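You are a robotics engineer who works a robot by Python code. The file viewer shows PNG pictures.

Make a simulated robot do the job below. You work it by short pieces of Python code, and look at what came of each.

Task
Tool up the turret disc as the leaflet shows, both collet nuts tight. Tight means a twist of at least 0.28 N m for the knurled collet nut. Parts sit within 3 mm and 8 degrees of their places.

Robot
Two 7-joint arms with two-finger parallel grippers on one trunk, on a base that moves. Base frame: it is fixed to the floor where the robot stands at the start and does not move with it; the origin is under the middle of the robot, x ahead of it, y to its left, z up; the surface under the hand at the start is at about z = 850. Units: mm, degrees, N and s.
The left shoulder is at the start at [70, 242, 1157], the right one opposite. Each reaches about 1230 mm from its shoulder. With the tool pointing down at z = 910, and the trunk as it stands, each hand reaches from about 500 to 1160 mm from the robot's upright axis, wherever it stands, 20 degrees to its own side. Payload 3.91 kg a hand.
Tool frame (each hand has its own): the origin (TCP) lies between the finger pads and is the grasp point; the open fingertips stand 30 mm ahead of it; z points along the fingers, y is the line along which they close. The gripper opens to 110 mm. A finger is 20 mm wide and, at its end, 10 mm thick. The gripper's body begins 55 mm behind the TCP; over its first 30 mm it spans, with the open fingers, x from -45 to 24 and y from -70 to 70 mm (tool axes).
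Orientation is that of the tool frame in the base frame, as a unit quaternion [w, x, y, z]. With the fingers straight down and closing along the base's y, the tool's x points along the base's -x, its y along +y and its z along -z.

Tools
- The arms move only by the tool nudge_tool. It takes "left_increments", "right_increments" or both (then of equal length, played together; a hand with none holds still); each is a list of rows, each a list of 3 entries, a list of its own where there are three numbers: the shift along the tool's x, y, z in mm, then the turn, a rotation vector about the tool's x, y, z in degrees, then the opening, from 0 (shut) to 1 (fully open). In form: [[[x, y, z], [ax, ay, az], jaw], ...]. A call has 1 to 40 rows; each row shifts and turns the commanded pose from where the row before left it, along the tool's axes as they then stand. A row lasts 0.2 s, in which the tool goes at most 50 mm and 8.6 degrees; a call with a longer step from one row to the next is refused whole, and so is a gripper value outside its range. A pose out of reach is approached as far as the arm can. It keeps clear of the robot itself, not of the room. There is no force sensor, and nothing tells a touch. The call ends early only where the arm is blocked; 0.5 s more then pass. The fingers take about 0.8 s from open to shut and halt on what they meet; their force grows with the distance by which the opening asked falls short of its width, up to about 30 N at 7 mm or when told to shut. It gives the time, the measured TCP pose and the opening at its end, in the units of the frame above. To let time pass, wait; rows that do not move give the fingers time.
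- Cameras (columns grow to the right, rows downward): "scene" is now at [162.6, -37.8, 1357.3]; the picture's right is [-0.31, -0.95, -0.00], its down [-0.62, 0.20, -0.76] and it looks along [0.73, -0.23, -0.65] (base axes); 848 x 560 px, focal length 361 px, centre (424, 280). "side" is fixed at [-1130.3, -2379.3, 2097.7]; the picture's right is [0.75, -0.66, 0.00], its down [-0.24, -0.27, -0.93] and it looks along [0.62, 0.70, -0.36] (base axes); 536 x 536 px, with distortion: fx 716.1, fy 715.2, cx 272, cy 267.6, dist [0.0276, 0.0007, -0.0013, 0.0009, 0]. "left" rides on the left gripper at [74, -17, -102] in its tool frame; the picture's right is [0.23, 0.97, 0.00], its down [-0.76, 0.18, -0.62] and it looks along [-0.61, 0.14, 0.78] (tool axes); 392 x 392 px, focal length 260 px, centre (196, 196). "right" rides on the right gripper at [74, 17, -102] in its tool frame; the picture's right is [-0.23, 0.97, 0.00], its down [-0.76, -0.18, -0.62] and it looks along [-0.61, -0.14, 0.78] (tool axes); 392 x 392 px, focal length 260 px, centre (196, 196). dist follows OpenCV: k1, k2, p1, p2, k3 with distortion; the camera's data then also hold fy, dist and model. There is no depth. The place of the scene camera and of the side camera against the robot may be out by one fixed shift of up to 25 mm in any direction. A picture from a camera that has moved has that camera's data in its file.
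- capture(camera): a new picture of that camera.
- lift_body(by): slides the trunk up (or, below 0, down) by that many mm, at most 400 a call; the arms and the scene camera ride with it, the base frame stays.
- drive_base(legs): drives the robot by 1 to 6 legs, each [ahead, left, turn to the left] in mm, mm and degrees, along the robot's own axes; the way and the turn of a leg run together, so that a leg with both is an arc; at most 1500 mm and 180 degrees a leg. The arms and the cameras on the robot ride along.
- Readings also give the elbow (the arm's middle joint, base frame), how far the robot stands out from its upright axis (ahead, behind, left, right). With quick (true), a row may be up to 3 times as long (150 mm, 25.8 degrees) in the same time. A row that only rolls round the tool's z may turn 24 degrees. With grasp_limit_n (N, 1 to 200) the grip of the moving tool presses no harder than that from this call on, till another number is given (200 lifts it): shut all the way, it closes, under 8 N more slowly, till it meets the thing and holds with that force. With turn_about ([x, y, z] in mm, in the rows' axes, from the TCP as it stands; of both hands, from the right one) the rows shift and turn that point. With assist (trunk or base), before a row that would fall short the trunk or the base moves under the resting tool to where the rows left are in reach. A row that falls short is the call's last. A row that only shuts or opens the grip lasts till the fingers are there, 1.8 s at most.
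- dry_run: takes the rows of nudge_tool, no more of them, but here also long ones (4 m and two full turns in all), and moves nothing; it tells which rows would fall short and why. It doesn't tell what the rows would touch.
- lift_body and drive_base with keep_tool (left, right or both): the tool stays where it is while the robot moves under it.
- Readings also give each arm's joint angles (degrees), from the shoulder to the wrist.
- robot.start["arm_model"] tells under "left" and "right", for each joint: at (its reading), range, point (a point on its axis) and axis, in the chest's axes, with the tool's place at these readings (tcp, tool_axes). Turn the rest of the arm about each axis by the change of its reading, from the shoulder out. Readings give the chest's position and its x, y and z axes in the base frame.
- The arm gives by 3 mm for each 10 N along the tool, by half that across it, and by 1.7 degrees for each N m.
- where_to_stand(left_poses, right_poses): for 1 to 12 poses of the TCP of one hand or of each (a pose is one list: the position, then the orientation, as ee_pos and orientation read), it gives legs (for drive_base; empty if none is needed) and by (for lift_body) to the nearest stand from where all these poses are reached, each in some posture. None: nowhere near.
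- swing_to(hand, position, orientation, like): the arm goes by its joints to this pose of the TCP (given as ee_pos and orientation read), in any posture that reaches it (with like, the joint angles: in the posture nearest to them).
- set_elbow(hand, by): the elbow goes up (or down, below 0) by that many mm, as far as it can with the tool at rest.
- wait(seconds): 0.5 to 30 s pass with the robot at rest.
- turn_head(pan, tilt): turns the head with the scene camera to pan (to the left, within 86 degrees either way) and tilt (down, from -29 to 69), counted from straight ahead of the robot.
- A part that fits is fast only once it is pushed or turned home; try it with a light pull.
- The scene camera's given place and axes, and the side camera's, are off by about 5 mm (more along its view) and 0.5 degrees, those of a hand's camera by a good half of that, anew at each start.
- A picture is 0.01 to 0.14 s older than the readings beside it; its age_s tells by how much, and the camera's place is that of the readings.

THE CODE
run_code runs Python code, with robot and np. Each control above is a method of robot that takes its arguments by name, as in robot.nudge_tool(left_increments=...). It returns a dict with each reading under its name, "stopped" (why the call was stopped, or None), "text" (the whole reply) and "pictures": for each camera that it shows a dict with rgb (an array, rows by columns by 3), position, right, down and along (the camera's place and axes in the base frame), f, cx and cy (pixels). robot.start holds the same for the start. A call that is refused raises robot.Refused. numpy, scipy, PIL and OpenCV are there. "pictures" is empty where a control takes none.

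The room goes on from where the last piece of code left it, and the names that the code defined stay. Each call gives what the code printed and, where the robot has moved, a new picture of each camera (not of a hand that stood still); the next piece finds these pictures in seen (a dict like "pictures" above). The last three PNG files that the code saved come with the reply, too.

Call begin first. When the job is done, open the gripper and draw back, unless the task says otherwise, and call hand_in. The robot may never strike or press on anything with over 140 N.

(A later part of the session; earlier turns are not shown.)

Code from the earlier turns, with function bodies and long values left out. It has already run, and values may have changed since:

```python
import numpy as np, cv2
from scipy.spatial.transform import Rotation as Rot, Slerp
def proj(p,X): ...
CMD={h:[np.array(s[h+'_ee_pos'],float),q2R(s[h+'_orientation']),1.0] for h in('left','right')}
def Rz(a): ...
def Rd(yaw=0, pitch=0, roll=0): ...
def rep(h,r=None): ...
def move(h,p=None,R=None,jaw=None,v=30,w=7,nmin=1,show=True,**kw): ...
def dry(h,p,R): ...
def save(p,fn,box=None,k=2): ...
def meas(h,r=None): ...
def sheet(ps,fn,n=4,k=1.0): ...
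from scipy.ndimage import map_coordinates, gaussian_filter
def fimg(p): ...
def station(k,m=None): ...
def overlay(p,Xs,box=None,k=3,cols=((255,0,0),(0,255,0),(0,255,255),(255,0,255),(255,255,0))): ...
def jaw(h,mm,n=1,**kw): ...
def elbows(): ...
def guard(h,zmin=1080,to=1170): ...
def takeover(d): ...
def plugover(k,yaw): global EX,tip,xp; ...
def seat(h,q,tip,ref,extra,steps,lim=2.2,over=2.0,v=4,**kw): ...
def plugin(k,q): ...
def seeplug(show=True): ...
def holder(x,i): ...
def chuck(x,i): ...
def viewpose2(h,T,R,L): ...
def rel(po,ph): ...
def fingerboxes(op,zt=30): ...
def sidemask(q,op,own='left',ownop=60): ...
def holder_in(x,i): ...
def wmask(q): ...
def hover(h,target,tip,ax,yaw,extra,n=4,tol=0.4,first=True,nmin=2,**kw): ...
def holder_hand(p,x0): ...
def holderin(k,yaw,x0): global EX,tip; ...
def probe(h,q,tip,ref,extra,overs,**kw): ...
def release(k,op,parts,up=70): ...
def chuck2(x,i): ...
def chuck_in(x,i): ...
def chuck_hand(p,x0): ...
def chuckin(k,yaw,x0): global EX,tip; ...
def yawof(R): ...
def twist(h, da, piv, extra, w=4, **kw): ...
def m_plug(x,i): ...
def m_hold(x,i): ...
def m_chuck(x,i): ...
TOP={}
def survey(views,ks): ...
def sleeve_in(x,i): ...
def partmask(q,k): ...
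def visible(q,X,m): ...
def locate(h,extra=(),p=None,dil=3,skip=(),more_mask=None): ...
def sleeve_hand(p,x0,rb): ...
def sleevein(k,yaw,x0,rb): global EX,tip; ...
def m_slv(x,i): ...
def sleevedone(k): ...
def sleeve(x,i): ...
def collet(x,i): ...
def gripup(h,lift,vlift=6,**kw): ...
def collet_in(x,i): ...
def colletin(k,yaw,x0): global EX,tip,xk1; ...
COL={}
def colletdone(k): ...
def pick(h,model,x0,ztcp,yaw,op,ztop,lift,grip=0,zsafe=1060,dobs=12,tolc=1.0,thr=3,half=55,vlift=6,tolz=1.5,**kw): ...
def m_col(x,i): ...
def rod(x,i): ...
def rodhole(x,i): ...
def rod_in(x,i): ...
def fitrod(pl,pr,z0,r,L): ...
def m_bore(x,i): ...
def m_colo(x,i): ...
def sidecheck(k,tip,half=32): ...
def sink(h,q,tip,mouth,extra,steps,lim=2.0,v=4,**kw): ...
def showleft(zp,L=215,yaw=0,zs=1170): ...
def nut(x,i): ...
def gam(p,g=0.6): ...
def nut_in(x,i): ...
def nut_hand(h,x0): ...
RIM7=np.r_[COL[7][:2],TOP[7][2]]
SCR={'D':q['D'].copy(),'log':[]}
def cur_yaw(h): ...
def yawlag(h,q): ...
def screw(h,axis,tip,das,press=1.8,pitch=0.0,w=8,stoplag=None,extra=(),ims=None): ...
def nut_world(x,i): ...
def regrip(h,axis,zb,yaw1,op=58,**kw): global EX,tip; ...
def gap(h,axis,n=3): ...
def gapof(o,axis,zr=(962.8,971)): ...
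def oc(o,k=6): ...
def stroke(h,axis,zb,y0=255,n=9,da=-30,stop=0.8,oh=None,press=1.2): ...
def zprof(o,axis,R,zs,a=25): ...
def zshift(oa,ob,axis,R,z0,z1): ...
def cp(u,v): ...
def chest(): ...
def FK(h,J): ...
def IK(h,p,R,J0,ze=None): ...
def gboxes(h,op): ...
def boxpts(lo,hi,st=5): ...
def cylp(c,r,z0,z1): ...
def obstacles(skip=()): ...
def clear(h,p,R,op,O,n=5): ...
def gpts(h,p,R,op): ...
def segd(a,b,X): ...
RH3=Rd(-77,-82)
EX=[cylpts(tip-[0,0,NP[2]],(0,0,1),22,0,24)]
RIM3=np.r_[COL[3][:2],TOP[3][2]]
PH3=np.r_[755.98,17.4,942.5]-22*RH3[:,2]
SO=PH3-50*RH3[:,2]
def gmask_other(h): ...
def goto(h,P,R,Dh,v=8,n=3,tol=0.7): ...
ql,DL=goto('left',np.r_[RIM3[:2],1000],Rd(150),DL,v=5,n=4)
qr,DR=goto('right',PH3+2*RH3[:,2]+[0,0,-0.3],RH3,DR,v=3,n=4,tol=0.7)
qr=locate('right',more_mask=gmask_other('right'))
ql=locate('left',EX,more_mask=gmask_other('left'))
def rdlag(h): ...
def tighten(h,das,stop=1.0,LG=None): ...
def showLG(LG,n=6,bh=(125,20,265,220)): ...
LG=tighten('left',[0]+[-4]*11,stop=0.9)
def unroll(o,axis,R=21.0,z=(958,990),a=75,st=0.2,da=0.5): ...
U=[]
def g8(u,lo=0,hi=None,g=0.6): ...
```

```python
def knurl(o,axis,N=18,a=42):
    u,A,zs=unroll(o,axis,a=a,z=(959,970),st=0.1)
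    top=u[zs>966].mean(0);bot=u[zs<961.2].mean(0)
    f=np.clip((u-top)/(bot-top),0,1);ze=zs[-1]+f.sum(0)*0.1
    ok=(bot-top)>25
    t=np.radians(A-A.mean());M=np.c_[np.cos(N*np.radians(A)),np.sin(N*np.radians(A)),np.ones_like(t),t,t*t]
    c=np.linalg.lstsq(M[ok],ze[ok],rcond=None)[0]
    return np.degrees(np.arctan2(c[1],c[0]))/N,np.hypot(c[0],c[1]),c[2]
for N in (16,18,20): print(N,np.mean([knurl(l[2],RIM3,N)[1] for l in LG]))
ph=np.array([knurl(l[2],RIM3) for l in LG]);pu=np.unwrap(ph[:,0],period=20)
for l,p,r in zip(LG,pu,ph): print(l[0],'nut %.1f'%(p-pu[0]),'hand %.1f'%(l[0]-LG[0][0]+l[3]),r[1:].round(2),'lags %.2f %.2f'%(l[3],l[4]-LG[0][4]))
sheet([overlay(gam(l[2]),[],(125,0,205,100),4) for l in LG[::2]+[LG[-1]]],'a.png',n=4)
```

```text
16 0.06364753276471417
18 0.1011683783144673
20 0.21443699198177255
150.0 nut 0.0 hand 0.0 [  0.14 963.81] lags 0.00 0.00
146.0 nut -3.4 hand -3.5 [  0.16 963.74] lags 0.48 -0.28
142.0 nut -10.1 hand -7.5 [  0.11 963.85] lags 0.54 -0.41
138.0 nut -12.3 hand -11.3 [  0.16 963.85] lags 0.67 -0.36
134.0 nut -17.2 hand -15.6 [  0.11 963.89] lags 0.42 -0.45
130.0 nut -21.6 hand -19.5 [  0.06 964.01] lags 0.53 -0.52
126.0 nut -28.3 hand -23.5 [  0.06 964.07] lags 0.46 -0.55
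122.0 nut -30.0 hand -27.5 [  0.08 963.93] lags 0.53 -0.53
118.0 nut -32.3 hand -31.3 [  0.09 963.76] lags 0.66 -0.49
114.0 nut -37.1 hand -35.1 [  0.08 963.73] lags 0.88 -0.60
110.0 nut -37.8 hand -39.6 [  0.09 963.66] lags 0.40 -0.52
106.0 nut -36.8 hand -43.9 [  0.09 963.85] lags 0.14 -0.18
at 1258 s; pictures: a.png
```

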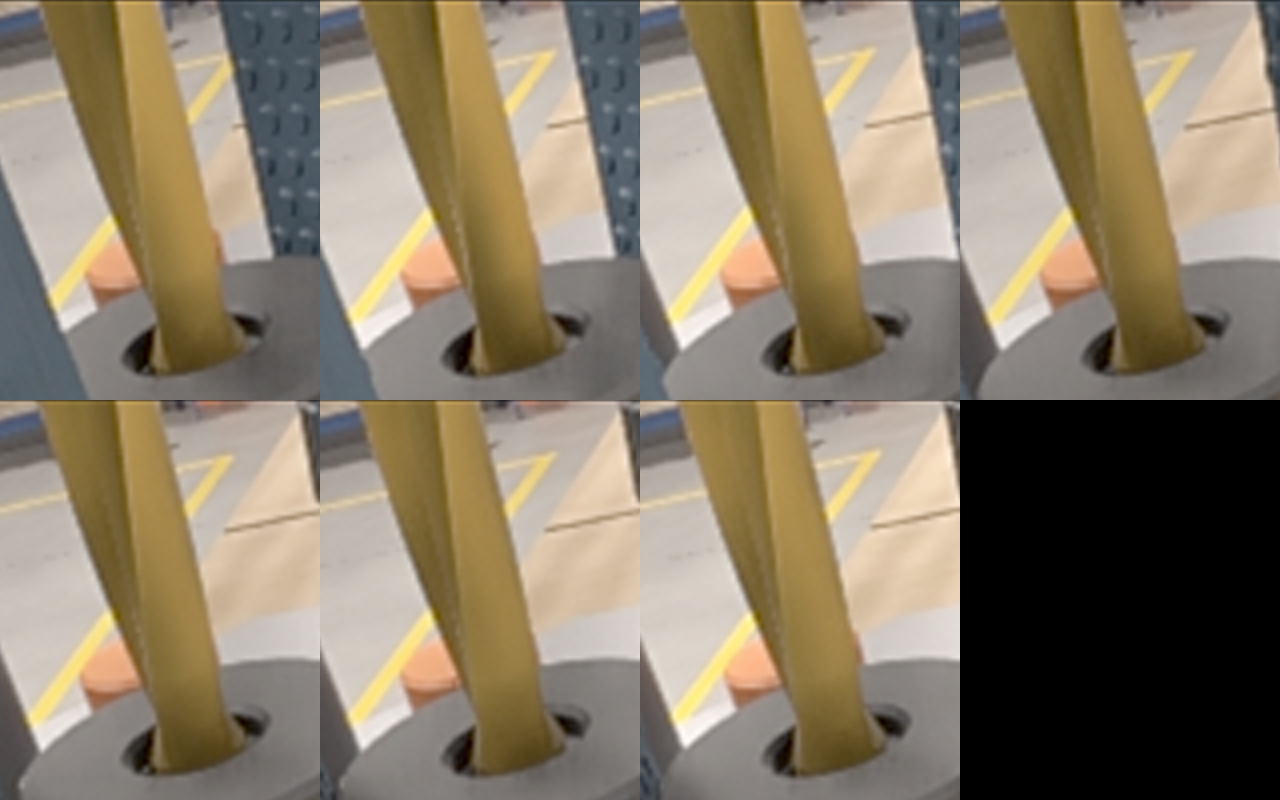

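```python
for N in (19,20,21,22,24): print(N,np.mean([knurl(l[2],RIM3,N)[1] for l in LG]))
def report(LG,axis,N=20):
    ph=np.array([knurl(l[2],axis,N) for l in LG]);pu=np.unwrap(ph[:,0],period=360/N)
    for l,p,r in zip(LG,pu,ph): print(l[0],'phase %.1f nut %.1f'%(p,p-pu[0]),'hand %.1f'%(l[0]-LG[0][0]+l[3]),r[1:].round(2),'lags %.2f %.2f'%(l[3],l[4]-LG[0][4]),l[1]['open'])
report(LG,RIM3)
```

```text
19 0.1719752412077701
20 0.21443699198177255
21 0.21403890148592428
22 0.1722632580857648
24 0.03687439358206287
150.0 phase 5.9 nut 0.0 hand 0.0 [  0.24 963.82] lags 0.00 0.00 42.3
146.0 phase 2.6 nut -3.2 hand -3.5 [  0.23 963.74] lags 0.48 -0.28 42.3
142.0 phase -2.1 nut -7.9 hand -7.5 [  0.2  963.85] lags 0.54 -0.41 42.3
138.0 phase -4.8 nut -10.7 hand -11.3 [  0.26 963.84] lags 0.67 -0.36 42.3
134.0 phase -9.5 nut -15.4 hand -15.6 [  0.23 963.89] lags 0.42 -0.45 42.3
130.0 phase -13.4 nut -19.3 hand -19.5 [  0.17 964.01] lags 0.53 -0.52 42.3
126.0 phase -18.2 nut -24.0 hand -23.5 [  0.19 964.07] lags 0.46 -0.55 42.3
122.0 phase -21.0 nut -26.9 hand -27.5 [  0.2  963.93] lags 0.53 -0.53 42.4
118.0 phase -23.5 nut -29.4 hand -31.3 [  0.19 963.75] lags 0.66 -0.49 42.4
114.0 phase -26.2 nut -32.1 hand -35.1 [  0.21 963.72] lags 0.88 -0.60 42.6
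110.0 phase -26.5 nut -32.4 hand -39.6 [  0.21 963.65] lags 0.40 -0.52 42.1
106.0 phase -25.8 nut -31.7 hand -43.9 [  0.23 963.85] lags 0.14 -0.18 41.6
at 1258 s; pictures: none, as the robot has not moved
```

```python
LG=tighten('left',[-3]*12,stop=1.5,LG=LG);report(LG[9:],RIM3)
print(LG[0][4])
```

```text
yaw 103 turner lag 0.55 read 0.49 | holder -0.70 read -0.78 open 41.5 48.8 pos [ 755.89   17.91 1000.04] [759.45  -1.79 944.71] (61, 0.31) (54, 0.28)
yaw 100 turner lag 0.83 read 0.72 | holder -0.88 read -0.90 open 41.4 48.8 pos [ 755.95   17.7  1000.16] [759.73  -1.82 944.7 ] (65, 0.31) (57, 0.27)
yaw 97 turner lag 0.93 read 0.80 | holder -0.91 read -0.90 open 41.4 48.8 pos [ 756.05   17.4  1000.27] [759.68  -1.86 944.82] (76, 0.3) (55, 0.28)
yaw 94 turner lag 0.68 read 0.62 | holder -1.03 read -1.14 open 41.4 48.8 pos [ 755.95   17.51 1000.27] [759.59  -1.93 944.95] (85, 0.31) (56, 0.3)
yaw 91 turner lag 0.95 read 0.91 | holder -0.97 read -0.97 open 41.4 48.8 pos [ 756.13   17.72 1000.34] [759.73  -1.94 944.92] (85, 0.23) (56, 0.24)
yaw 88 turner lag 0.99 read 0.89 | holder -1.04 read -1.08 open 41.4 48.8 pos [ 755.89   17.51 1000.42] [759.64  -2.04 944.99] (88, 0.26) (56, 0.34)
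yaw 85 turner lag 0.90 read 0.84 | holder -0.99 read -1.02 open 41.4 49.1 pos [ 756.12   17.71 1000.09] [759.65  -1.9  944.76] (84, 0.28) (56, 0.35)
yaw 82 turner lag 1.16 read 1.11 | holder -1.07 read -1.02 open 41.4 49.1 pos [ 755.92   17.93 1000.3 ] [759.62  -1.81 944.78] (83, 0.28) (57, 0.32)
yaw 79 turner lag 1.14 read 1.08 | holder -1.18 read -1.19 open 41.4 49.1 pos [ 755.9    17.99 1000.18] [759.49  -1.75 944.82] (81, 0.4) (56, 0.33)
yaw 76 turner lag 1.04 read 1.00 | holder -1.20 read -1.25 open 41.4 49.1 pos [ 756.12   18.05 1000.14] [759.45  -1.73 944.83] (78, 0.29) (55, 0.3)
yaw 73 turner lag 0.91 read 0.92 | holder -1.21 read -1.24 open 41.4 48.8 pos [ 755.91   18.05 1000.17] [759.45  -1.74 944.77] (73, 0.22) (55, 0.28)
yaw 70 turner lag 1.13 read 1.10 | holder -1.18 read -1.13 open 41.4 48.8 pos [ 756.19   17.74 1000.13] [759.57  -1.78 944.72] (65, 0.18) (55, 0.27)
114.0 phase -8.2 nut 0.0 hand 0.9 [  0.21 963.72] lags 0.88 0.00 42.6
110.0 phase -8.5 nut -0.3 hand -3.6 [  0.21 963.65] lags 0.40 0.08 42.1
106.0 phase -7.8 nut 0.4 hand -7.9 [  0.23 963.85] lags 0.14 0.43 41.6
103.0 phase -9.2 nut -1.0 hand -10.4 [  0.24 963.75] lags 0.55 0.17 41.5
100.0 phase -10.2 nut -2.0 hand -13.2 [  0.23 963.56] lags 0.83 -0.02 41.4
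97.0 phase -13.1 nut -4.9 hand -16.1 [  0.23 963.61] lags 0.93 -0.05 41.4
94.0 phase -16.6 nut -8.4 hand -19.3 [  0.19 963.7 ] lags 0.68 -0.16 41.4
91.0 phase -18.7 nut -10.4 hand -22.0 [  0.22 963.57] lags 0.95 -0.10 41.4
88.0 phase -22.1 nut -13.9 hand -25.0 [  0.24 963.55] lags 0.99 -0.17 41.4
85.0 phase -25.2 nut -16.9 hand -28.1 [  0.23 963.57] lags 0.90 -0.13 41.4
82.0 phase -27.7 nut -19.4 hand -30.8 [  0.23 963.65] lags 1.16 -0.21 41.4
79.0 phase -30.8 nut -22.5 hand -33.9 [  0.22 963.76] lags 1.14 -0.31 41.4
76.0 phase -34.0 nut -25.8 hand -37.0 [  0.23 963.78] lags 1.04 -0.33 41.4
73.0 phase -37.2 nut -28.9 hand -40.1 [  0.25 963.73] lags 0.91 -0.34 41.4
70.0 phase -39.1 nut -30.9 hand -42.9 [  0.26 963.63] lags 1.13 -0.31 41.4
-0.2618026545353983
at 1265 s; pictures: scene, left, side
```

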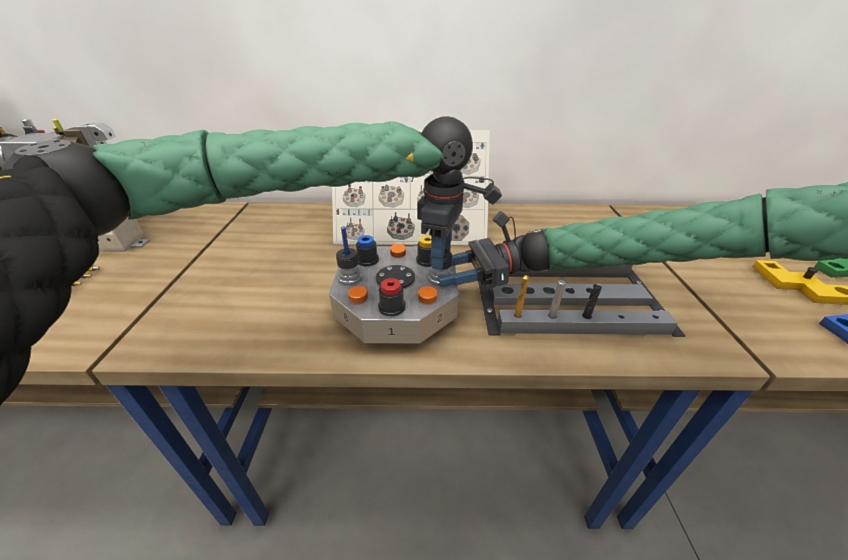

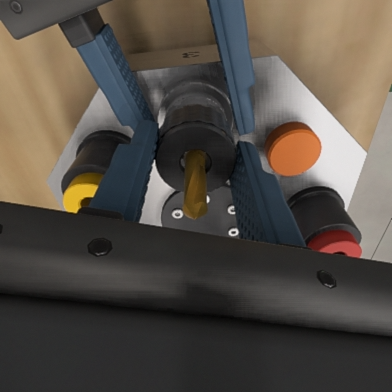

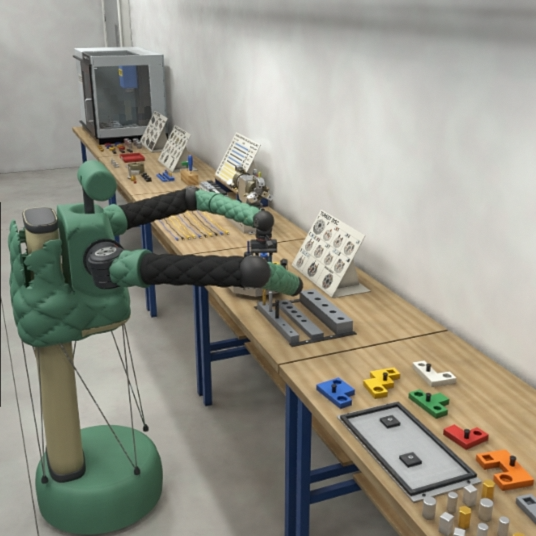

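```python
move('left',None,Rz(1.0)@CMD['left'][1],w=2,show=False);SCR['yaw']+=1
jaw('left',54,show=False)
ql=locate('left',EX,more_mask=gmask_other('left'));qr=locate('right',more_mask=gmask_other('right'))
print('unloaded lags',yawlag('left',ql),yawlag('right',qr),'knurl',knurl(qr,RIM3,20),knurl(LG[-1][2],RIM3,20))
move('left',CMD['left'][0]+[0,0,75],v=8,show=False)
qr2=locate('right',more_mask=gmask_other('right'))
sheet([overlay(gam(o),[],(110,0,260,220),2.5) for o in (LG[0][2],LG[11][2],LG[-1][2],qr2)],'a.png',n=4)
```

```text
unloaded lags [-0.03  0.08 -0.24] [ 0.09  0.04 -0.28] knurl (np.float64(-3.2869346147265346), np.float64(0.2630952818418152), np.float64(963.7206176301227)) (np.float64(-3.1439386996705165), np.float64(0.2631308697688333), np.float64(963.6338318078541))
at 1269 s; pictures: scene, left, side, a.png
```

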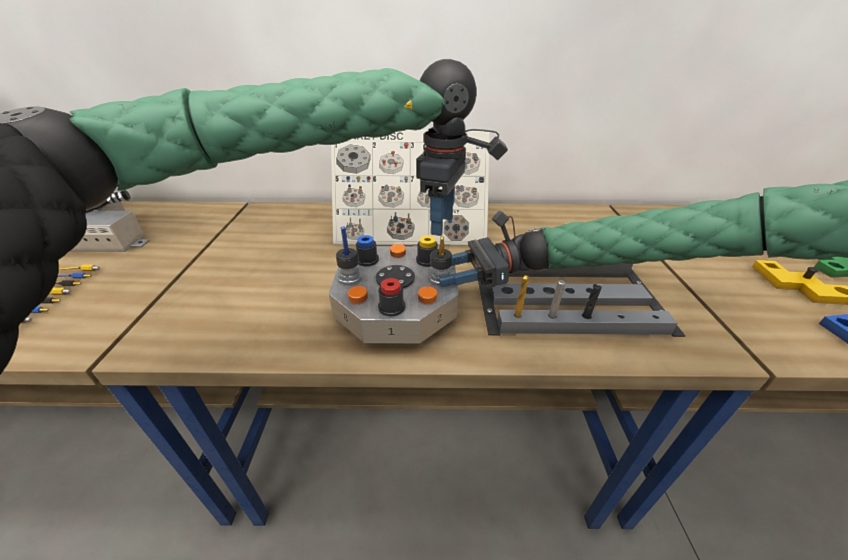

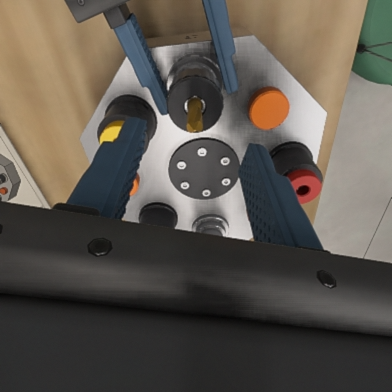

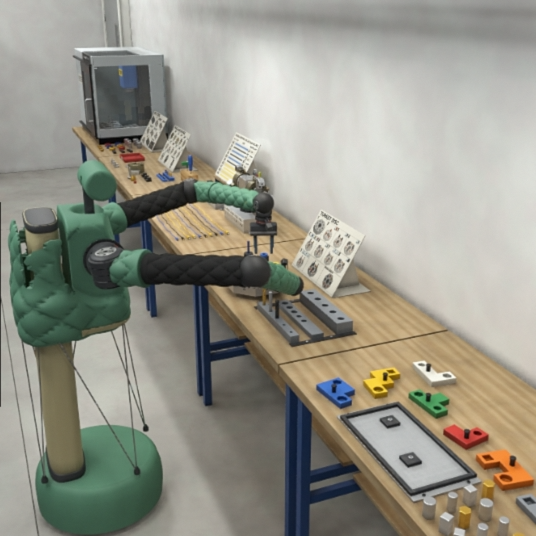

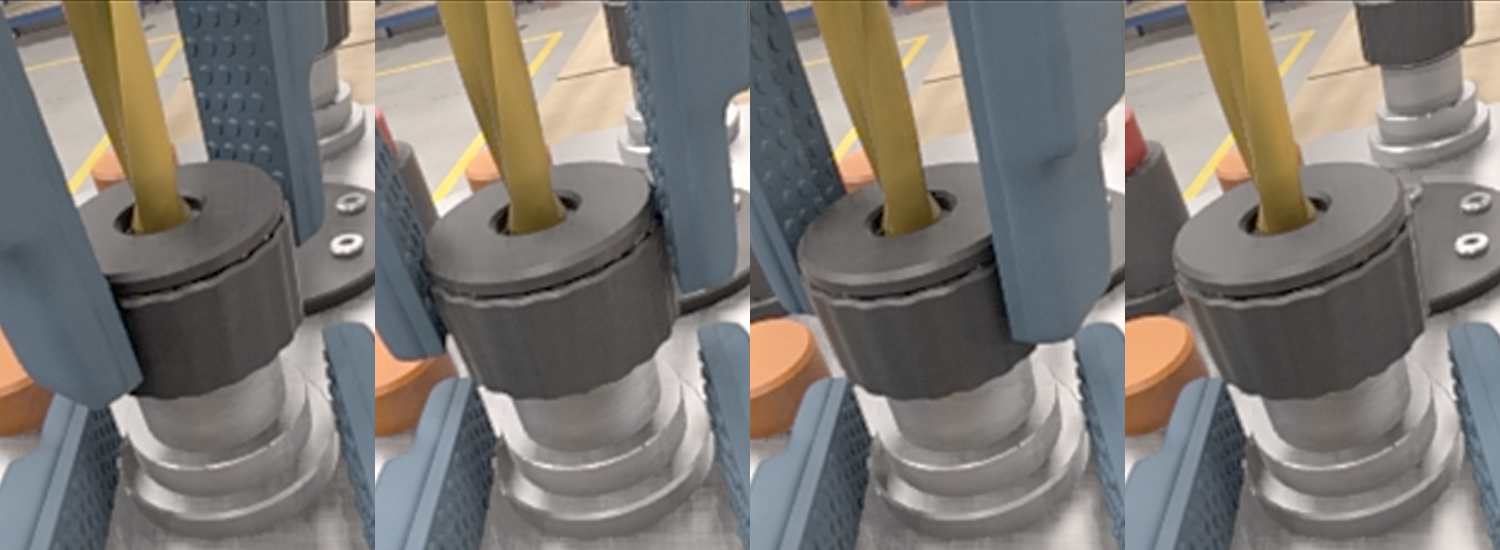

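```python
jaw('right',60,show=False)
move('right',CMD['right'][0]+[0,0,2.5],v=3,show=False)
move('right',SO+[0,0,3]-DR,v=8,show=False)
move('right',SO+[0,-20,200]-DR,v=15);print(elbows())
move('left',CMD['left'][0]+[0,0,70],v=20,show=False)
move('left',[760,380,1150],Rd(85),v=30)
RH7=Rd(85,-82);print(RH7[:,2],RH7[:,0])
print(dry('left',[760,330,1120],RH7))
move('left',[760,330,1120],RH7,jaw=60/110,v=30);guard('left',1220,1260);rep('left');print(elbows())
```

```text
right t 1275.1 pos [ 772.37  -71.54 1152.5 ] err [-2.52 -0.87  1.27] rot [ 0.11  0.11 -0.27] open 59.9 J [114.7, 47.5, -121.8, 98.1, 14.6, 57.7, -102.9] stop None
[array([ 568.79,  487.44, 1226.6 ]), array([ 426.87, -561.52, 1302.9 ])]
left t 1280.0 pos [ 758.9   386.53 1150.7 ] err [-1.1   6.53  0.7 ] rot [-0.07 -0.09  0.08] open 54.4 J [100.9, 55.6, -84.0, 102.4, -81.0, 102.8, -46.8] stop None
[-0.09 -0.99 -0.14] [-0.01 -0.14  0.99]
every row is in reach
left t 1283.0 pos [ 758.89  336.5  1116.3 ] err [-1.11  6.5  -3.7 ] rot [-0.23 -0.21  0.15] open 60.3 J [68.1, 62.4, -62.5, 98.9, -22.5, 63.5, -76.2] stop None
elbow left 1078.0 -> 1251.4
left t 1285.7 pos [ 759.16  334.48 1116.4 ] err [-0.84  4.48 -3.6 ] rot [-0.23 -0.21  0.15] open 60.3 J [111.8, 61.8, -120.5, 98.9, 6.4, 60.4, -100.5] stop None
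[array([ 334.72,  759.34, 1251.4 ]), array([ 424.73, -562.99, 1306.2 ])]
at 1286 s; pictures: scene, right, left, side
```

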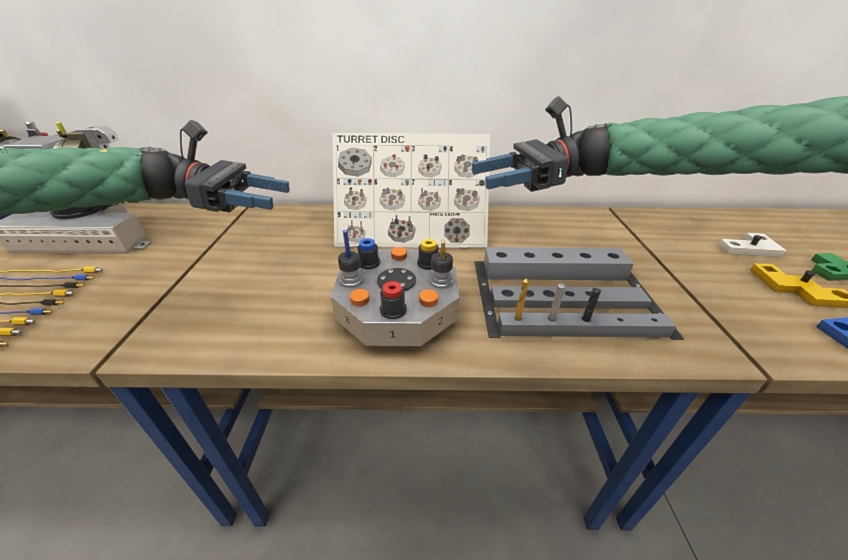

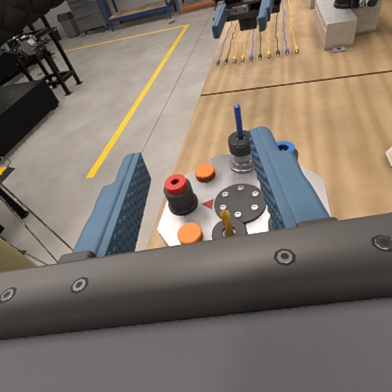

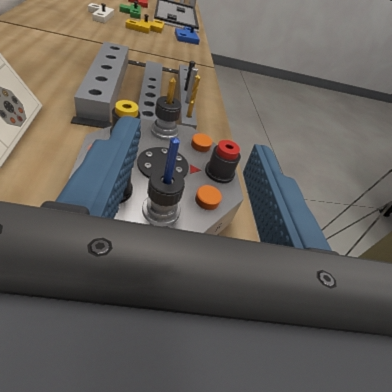

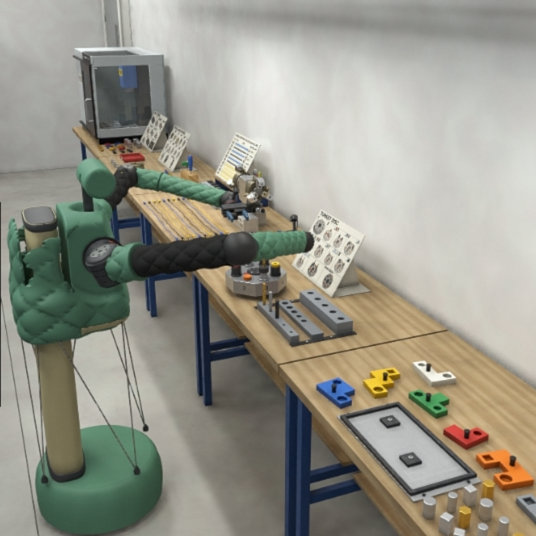

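```python
print(TOP[7],COL[7],station(7))
PH7=np.r_[TOP[7][:2],942.2]-20*RH7[:,2];SO7=PH7-50*RH7[:,2]
O=obstacles(skip=(7,));print(clear('left',PH7,RH7,60,O,5))
DL=meas('left')[0]-CMD['left'][0]
ql,DL=goto('left',SO7+[0,0,80],RH7,DL,v=15,n=1);guard('left',1215,1240)
ql,DL=goto('left',SO7+[0,0,25],RH7,DL,v=12,n=1);guard('left',1200,1230)
ql,DL=goto('left',SO7+[0,0,3],RH7,DL,v=6,n=2)
ql,DL=goto('left',PH7-25*RH7[:,2]+[0,0,3],RH7,DL,v=6,n=1)
save(overlay(gam(ql),[ql['X']],k=2.5),'a.png',k=1)
```

```text
[755.74 200.44 972.16] [755.96 200.52 983.8 ] [755.8  200.71 928.51]
[(2.4, 'tipB', 'disc'), (2.6, 'tipA', 'disc'), (4.4, 'tipB', 'st6'), (4.9, 'finA', 'disc'), (4.9, 'finB', 'disc')]
left err [-0.17 -0.7   1.61] rot [-0.1  -0.11  0.14] (114, 0.25) read-true [-0.53  0.19  0.21] elbow z 1223.9
left err [-1.01 -2.07 -0.78] rot [-0.1  -0.19  0.2 ] (107, 0.62) read-true [-0.32  1.72 -0.15] elbow z 1199.0
elbow left 1199.0 -> 1219.4
left err [ 0.37 -1.21  0.38] rot [-0.01 -0.22  0.09] (104, 0.47) read-true [ 0.06  1.37 -0.77] elbow z 1196.2
left err [0.23 1.09 0.08] rot [-0.08 -0.24  0.1 ] (104, 0.4) read-true [-0.26  1.46 -0.37] elbow z 1198.9
left err [-1.    0.03  0.81] rot [-0.06 -0.25  0.07] (99, 0.45) read-true [ 0.18  1.67 -1.02] elbow z 1192.2
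at 1293 s; pictures: scene, left, side, a.png
```

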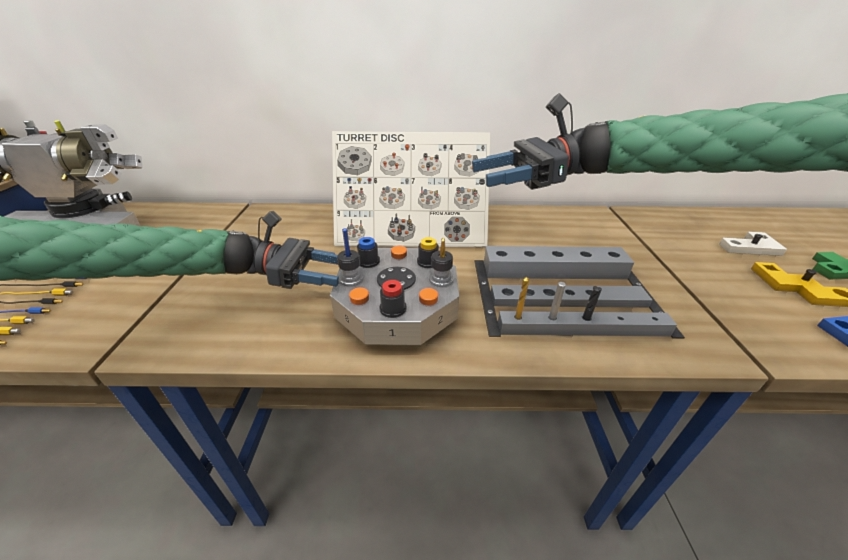

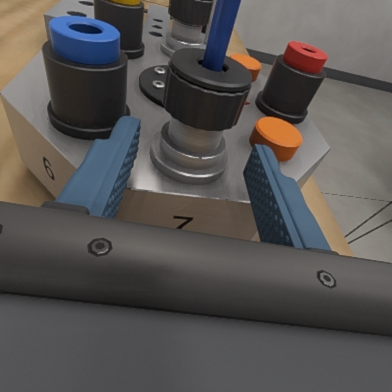

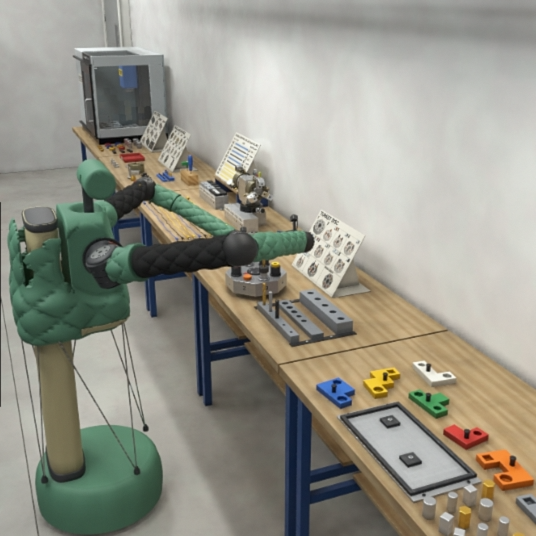

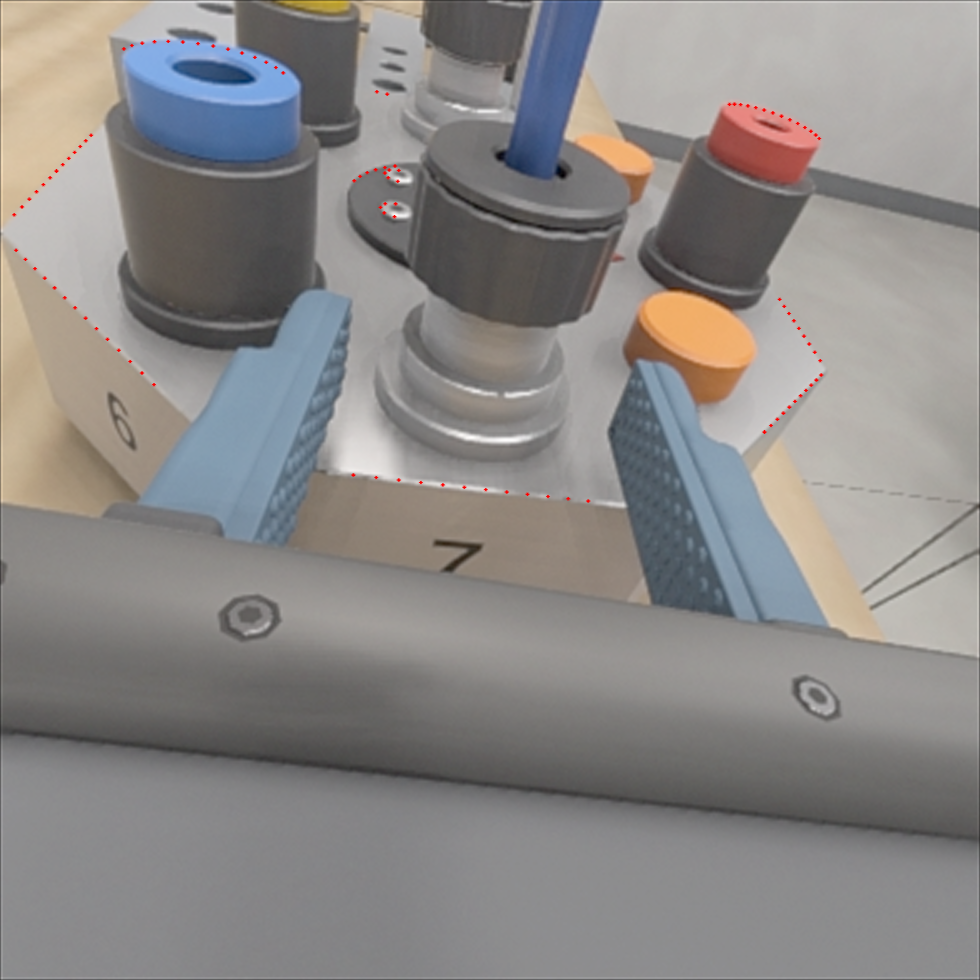

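```python
ql,DL=goto('left',PH7+[0,0,2.5],RH7,DL,v=5,n=1)
ql,DL=goto('left',PH7,RH7,DL,v=3,n=4,tol=0.7)
move('right',[760,-40,1160],Rd(-77,0),jaw=54/110,v=30,show=False)
print(dry('right',[756,200,1130],Rd(-45)))
move('right',[756,200,1130],Rd(-45),v=30);print(elbows());SCR['yaw']=-45.
DR=meas('right')[0]-CMD['right'][0]
qr,DR=goto('right',np.r_[RIM7[:2],1085],Rd(-45),DR,v=12,n=2)
qr,DR=goto('right',np.r_[RIM7[:2],1030],Rd(-45),DR,v=8,n=2)
save(overlay(gam(qr),[qr['X']],k=2.5),'a.png',k=1)
```

```text
left err [-0.85  0.17 -0.21] rot [-0.12 -0.15  0.05] (80, 0.24) read-true [-0.62  0.81 -0.75] elbow z 1188.7
left err [-0.64 -0.61 -0.4 ] rot [-0.12 -0.17  0.04] (86, 0.35) read-true [ 0.7   0.39 -0.63] elbow z 1190.3
every row is in reach
right t 1301.7 pos [ 755.1  201.3 1130.4] err [-0.9  1.3  0.4] rot [-0.14 -0.09 -0.27] open 54.1 J [123.6, 9.2, -115.5, 88.8, -55.7, 74.2, -67.7] stop None
[array([ 423.43,  704.12, 1193.1 ]), array([ 522.2 , -239.43, 1444.6 ])]
right err [ 1.31 -2.14  0.16] rot [-0.09 -0.09 -0.24] (141, 0.22) read-true [ 0.32 -0.03 -0.03] elbow z 1421.7
right err [ 0.44 -1.06 -0.16] rot [-0.08 -0.12 -0.19] (137, 0.26) read-true [-0.08 -0.12  0.15] elbow z 1426.0
right err [ 0.39  0.45 -1.11] rot [-0.1  -0.04 -0.21] (95, 0.24) read-true [0.31 0.47 0.58] elbow z 1399.2
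right err [ 0.42 -0.36 -0.54] rot [-0.1  -0.07 -0.26] (98, 0.25) read-true [0.28 0.01 0.29] elbow z 1400.7
at 1306 s; pictures: scene, right, left, side, a.png
```

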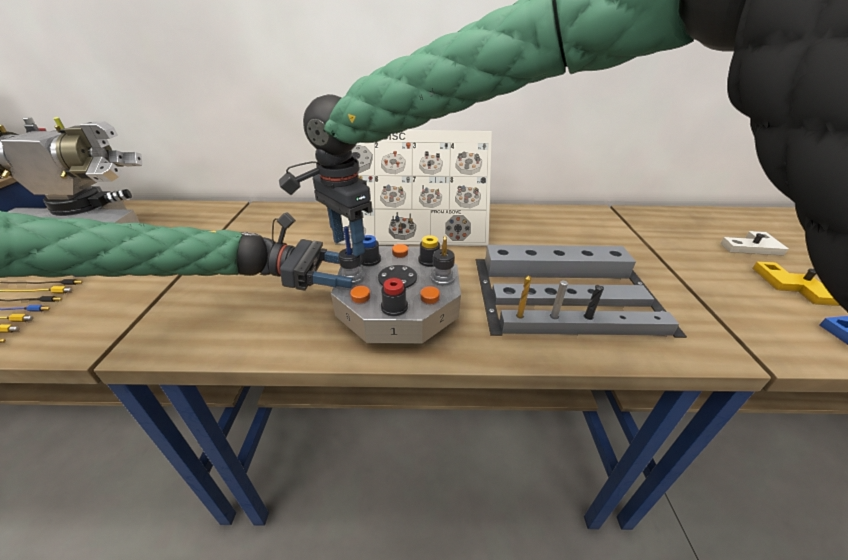

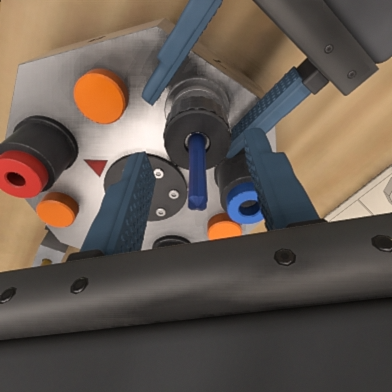

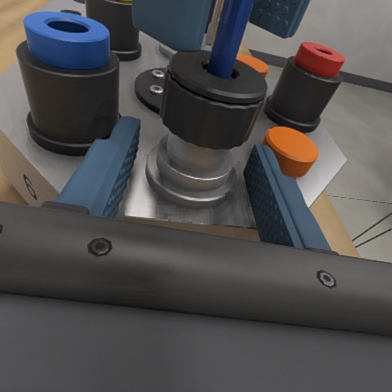

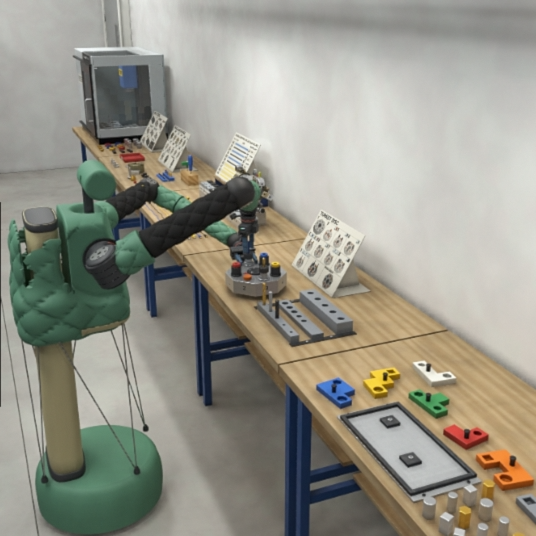

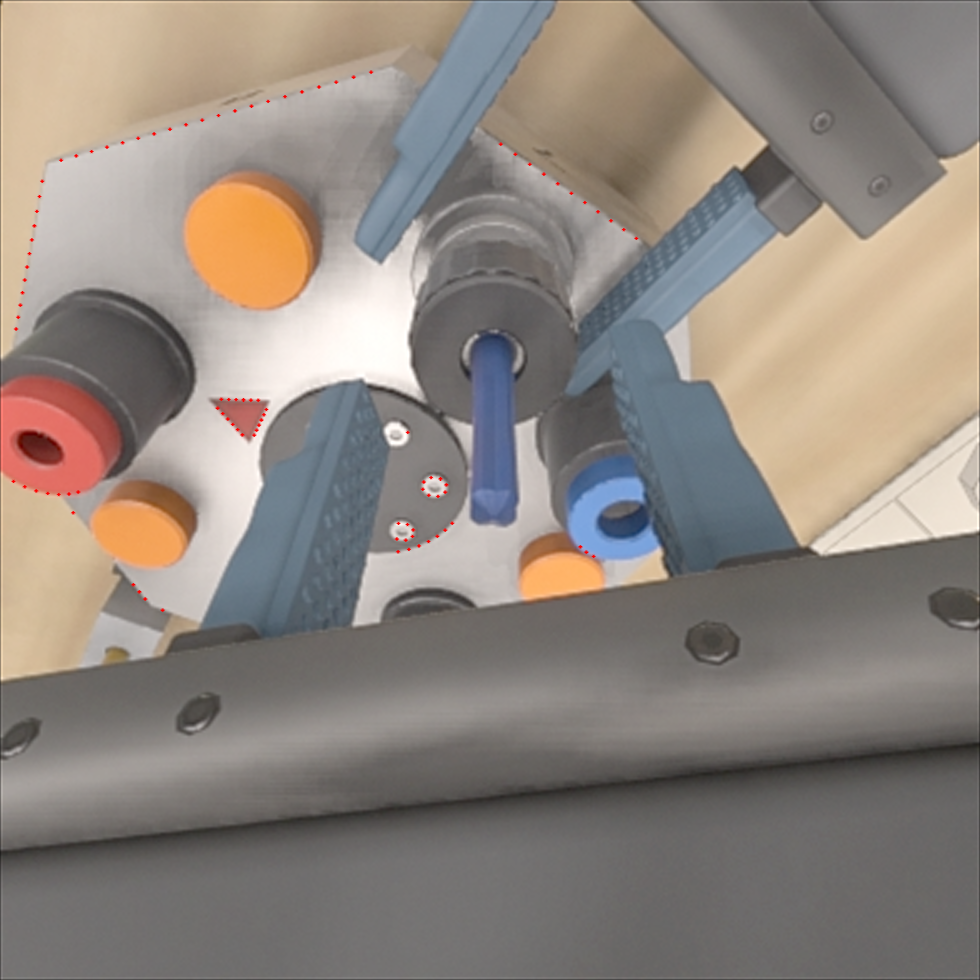

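```python
qr,DR=goto('right',np.r_[RIM7[:2],1000],Rd(-45),DR,v=5,n=4)
ql,DL=goto('left',PH7,RH7,DL,v=3,n=3,tol=0.7)
jaw('left',0,grasp_limit_n=200)
jaw('right',0,grasp_limit_n=200)
LG3=LG
LG=tighten('right',[0]+[-4]*11,stop=1.0);report(LG,RIM7);showLG(LG,bh=(135,0,275,215))
```

```text
right err [-0.66 -0.73  0.31] rot [-0.12 -0.11 -0.23] (54, 0.34) read-true [0.34 0.73 0.18] elbow z 1384.0
right err [-0.84 -0.61  0.56] rot [-0.12 -0.12 -0.24] (54, 0.34) read-true [0.33 0.65 0.13] elbow z 1384.0
right err [-0.71 -0.66  0.54] rot [-0.12 -0.12 -0.24] (54, 0.36) read-true [0.29 0.74 0.16] elbow z 1384.0
right err [ 0.22  0.39 -0.21] rot [-0.15 -0.06 -0.19] (54, 0.29) read-true [-0.33  0.9   0.23] elbow z 1386.0
left err [0.88 1.47 0.28] rot [-0.16 -0.17  0.11] (62, 0.34) read-true [0.24 0.88 0.37] elbow z 1193.1
left err [-0.24  0.21  0.38] rot [-0.19 -0.18  0.11] (60, 0.19) read-true [-0.38  0.68 -0.33] elbow z 1193.1
left t 1310.5 pos [757.66 220.9  944.5 ] err [-1.74  4.3  -3.2 ] rot [-0.12 -0.19  0.04] open 49.1 J [98.3, 52.1, -121.0, 99.8, 12.4, 49.4, -116.8] stop None
right t 1311.6 pos [ 755.7  201.4 1000.3] err [-0.98 -0.36  0.58] rot [-0.22  0.05 -0.27] open 41.2 J [116.8, 7.8, -120.0, 91.4, -62.0, 66.0, -64.4] stop None
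yaw -45 turner lag -0.19 read -0.27 | holder 0.02 read -0.03 open 41.2 49.1 pos [ 756.36  200.83 1000.23] [757.01 220.41 944.69] (55, 0.3) (67, 0.21)
yaw -49 turner lag 0.35 read 0.27 | holder -0.18 read -0.07 open 41.2 49.1 pos [ 756.55  200.72 1000.44] [756.83 220.36 944.51] (57, 0.29) (63, 0.15)
yaw -53 turner lag -0.03 read -0.02 | holder -0.26 read -0.25 open 41.2 49.1 pos [ 756.25  200.58 1000.34] [756.9  220.31 944.42] (52, 0.26) (56, 0.12)
yaw -57 turner lag 0.02 read -0.03 | holder -0.36 read -0.44 open 41.2 49.1 pos [ 756.08  200.52 1000.54] [757.08 220.31 944.58] (65, 0.28) (59, 0.15)
yaw -61 turner lag 0.45 read 0.46 | holder -0.55 read -0.55 open 41.2 49.1 pos [ 755.66  200.48 1000.63] [756.92 220.34 944.77] (63, 0.19) (61, 0.23)
yaw -65 turner lag 0.40 read 0.49 | holder -0.66 read -0.73 open 41.2 49.1 pos [ 755.56  200.5  1000.87] [757.01 220.31 944.72] (60, 0.17) (58, 0.25)
yaw -69 turner lag 0.44 read 0.43 | holder -0.59 read -0.61 open 41.2 49.1 pos [ 755.96  200.44 1000.89] [757.02 220.38 944.85] (62, 0.24) (58, 0.26)
yaw -73 turner lag 0.57 read 0.54 | holder -0.55 read -0.47 open 41.2 49.1 pos [ 756.01  200.5  1001.07] [757.7  221.17 945.  ] (62, 0.18) (44, 0.2)
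yaw -77 turner lag 0.61 read 0.57 | holder -0.79 read -0.84 open 41.2 49.1 pos [ 755.97  200.36 1000.96] [757.22 220.31 944.86] (74, 0.29) (54, 0.31)
yaw -81 turner lag 0.39 read 0.34 | holder -0.81 read -0.84 open 41.2 49.1 pos [ 755.45  199.77 1000.92] [756.92 220.04 944.76] (80, 0.24) (53, 0.31)
yaw -85 turner lag 0.39 read 0.35 | holder -0.84 read -0.84 open 41.2 49.1 pos [ 756.23  199.8  1001.03] [757.41 220.14 944.75] (80, 0.28) (55, 0.35)
yaw -89 turner lag 0.64 read 0.75 | holder -0.92 read -0.95 open 41.2 49.1 pos [ 756.05  200.33 1000.94] [757.47 220.44 944.73] (86, 0.25) (53, 0.3)
-45.0 phase -0.7 nut 0.0 hand -0.2 [  0.12 963.53] lags -0.19 0.00 41.2
-49.0 phase -6.6 nut -6.0 hand -3.7 [  0.1  963.48] lags 0.35 -0.20 41.2
-53.0 phase -10.7 nut -10.1 hand -8.0 [  0.21 963.33] lags -0.03 -0.28 41.2
-57.0 phase -13.6 nut -12.9 hand -12.0 [  0.12 963.28] lags 0.02 -0.38 41.2
-61.0 phase -14.7 nut -14.0 hand -15.6 [  0.14 963.46] lags 0.45 -0.57 41.2
-65.0 phase -18.2 nut -17.5 hand -19.6 [  0.13 963.42] lags 0.40 -0.68 41.2
-69.0 phase -22.4 nut -21.8 hand -23.6 [  0.12 963.45] lags 0.44 -0.61 41.2
-73.0 phase -29.7 nut -29.1 hand -27.4 [  0.19 962.93] lags 0.57 -0.56 41.2
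-77.0 phase -32.4 nut -31.7 hand -31.4 [  0.2  963.48] lags 0.61 -0.81 41.2
-81.0 phase -35.0 nut -34.3 hand -35.6 [  0.19 963.7 ] lags 0.39 -0.83 41.2
-85.0 phase -40.8 nut -40.2 hand -39.6 [  0.12 963.5 ] lags 0.39 -0.86 41.2
-89.0 phase -45.0 nut -44.3 hand -43.4 [  0.15 963.25] lags 0.64 -0.93 41.2
at 1320 s; pictures: scene, right, left, side, a.png, b.png
```

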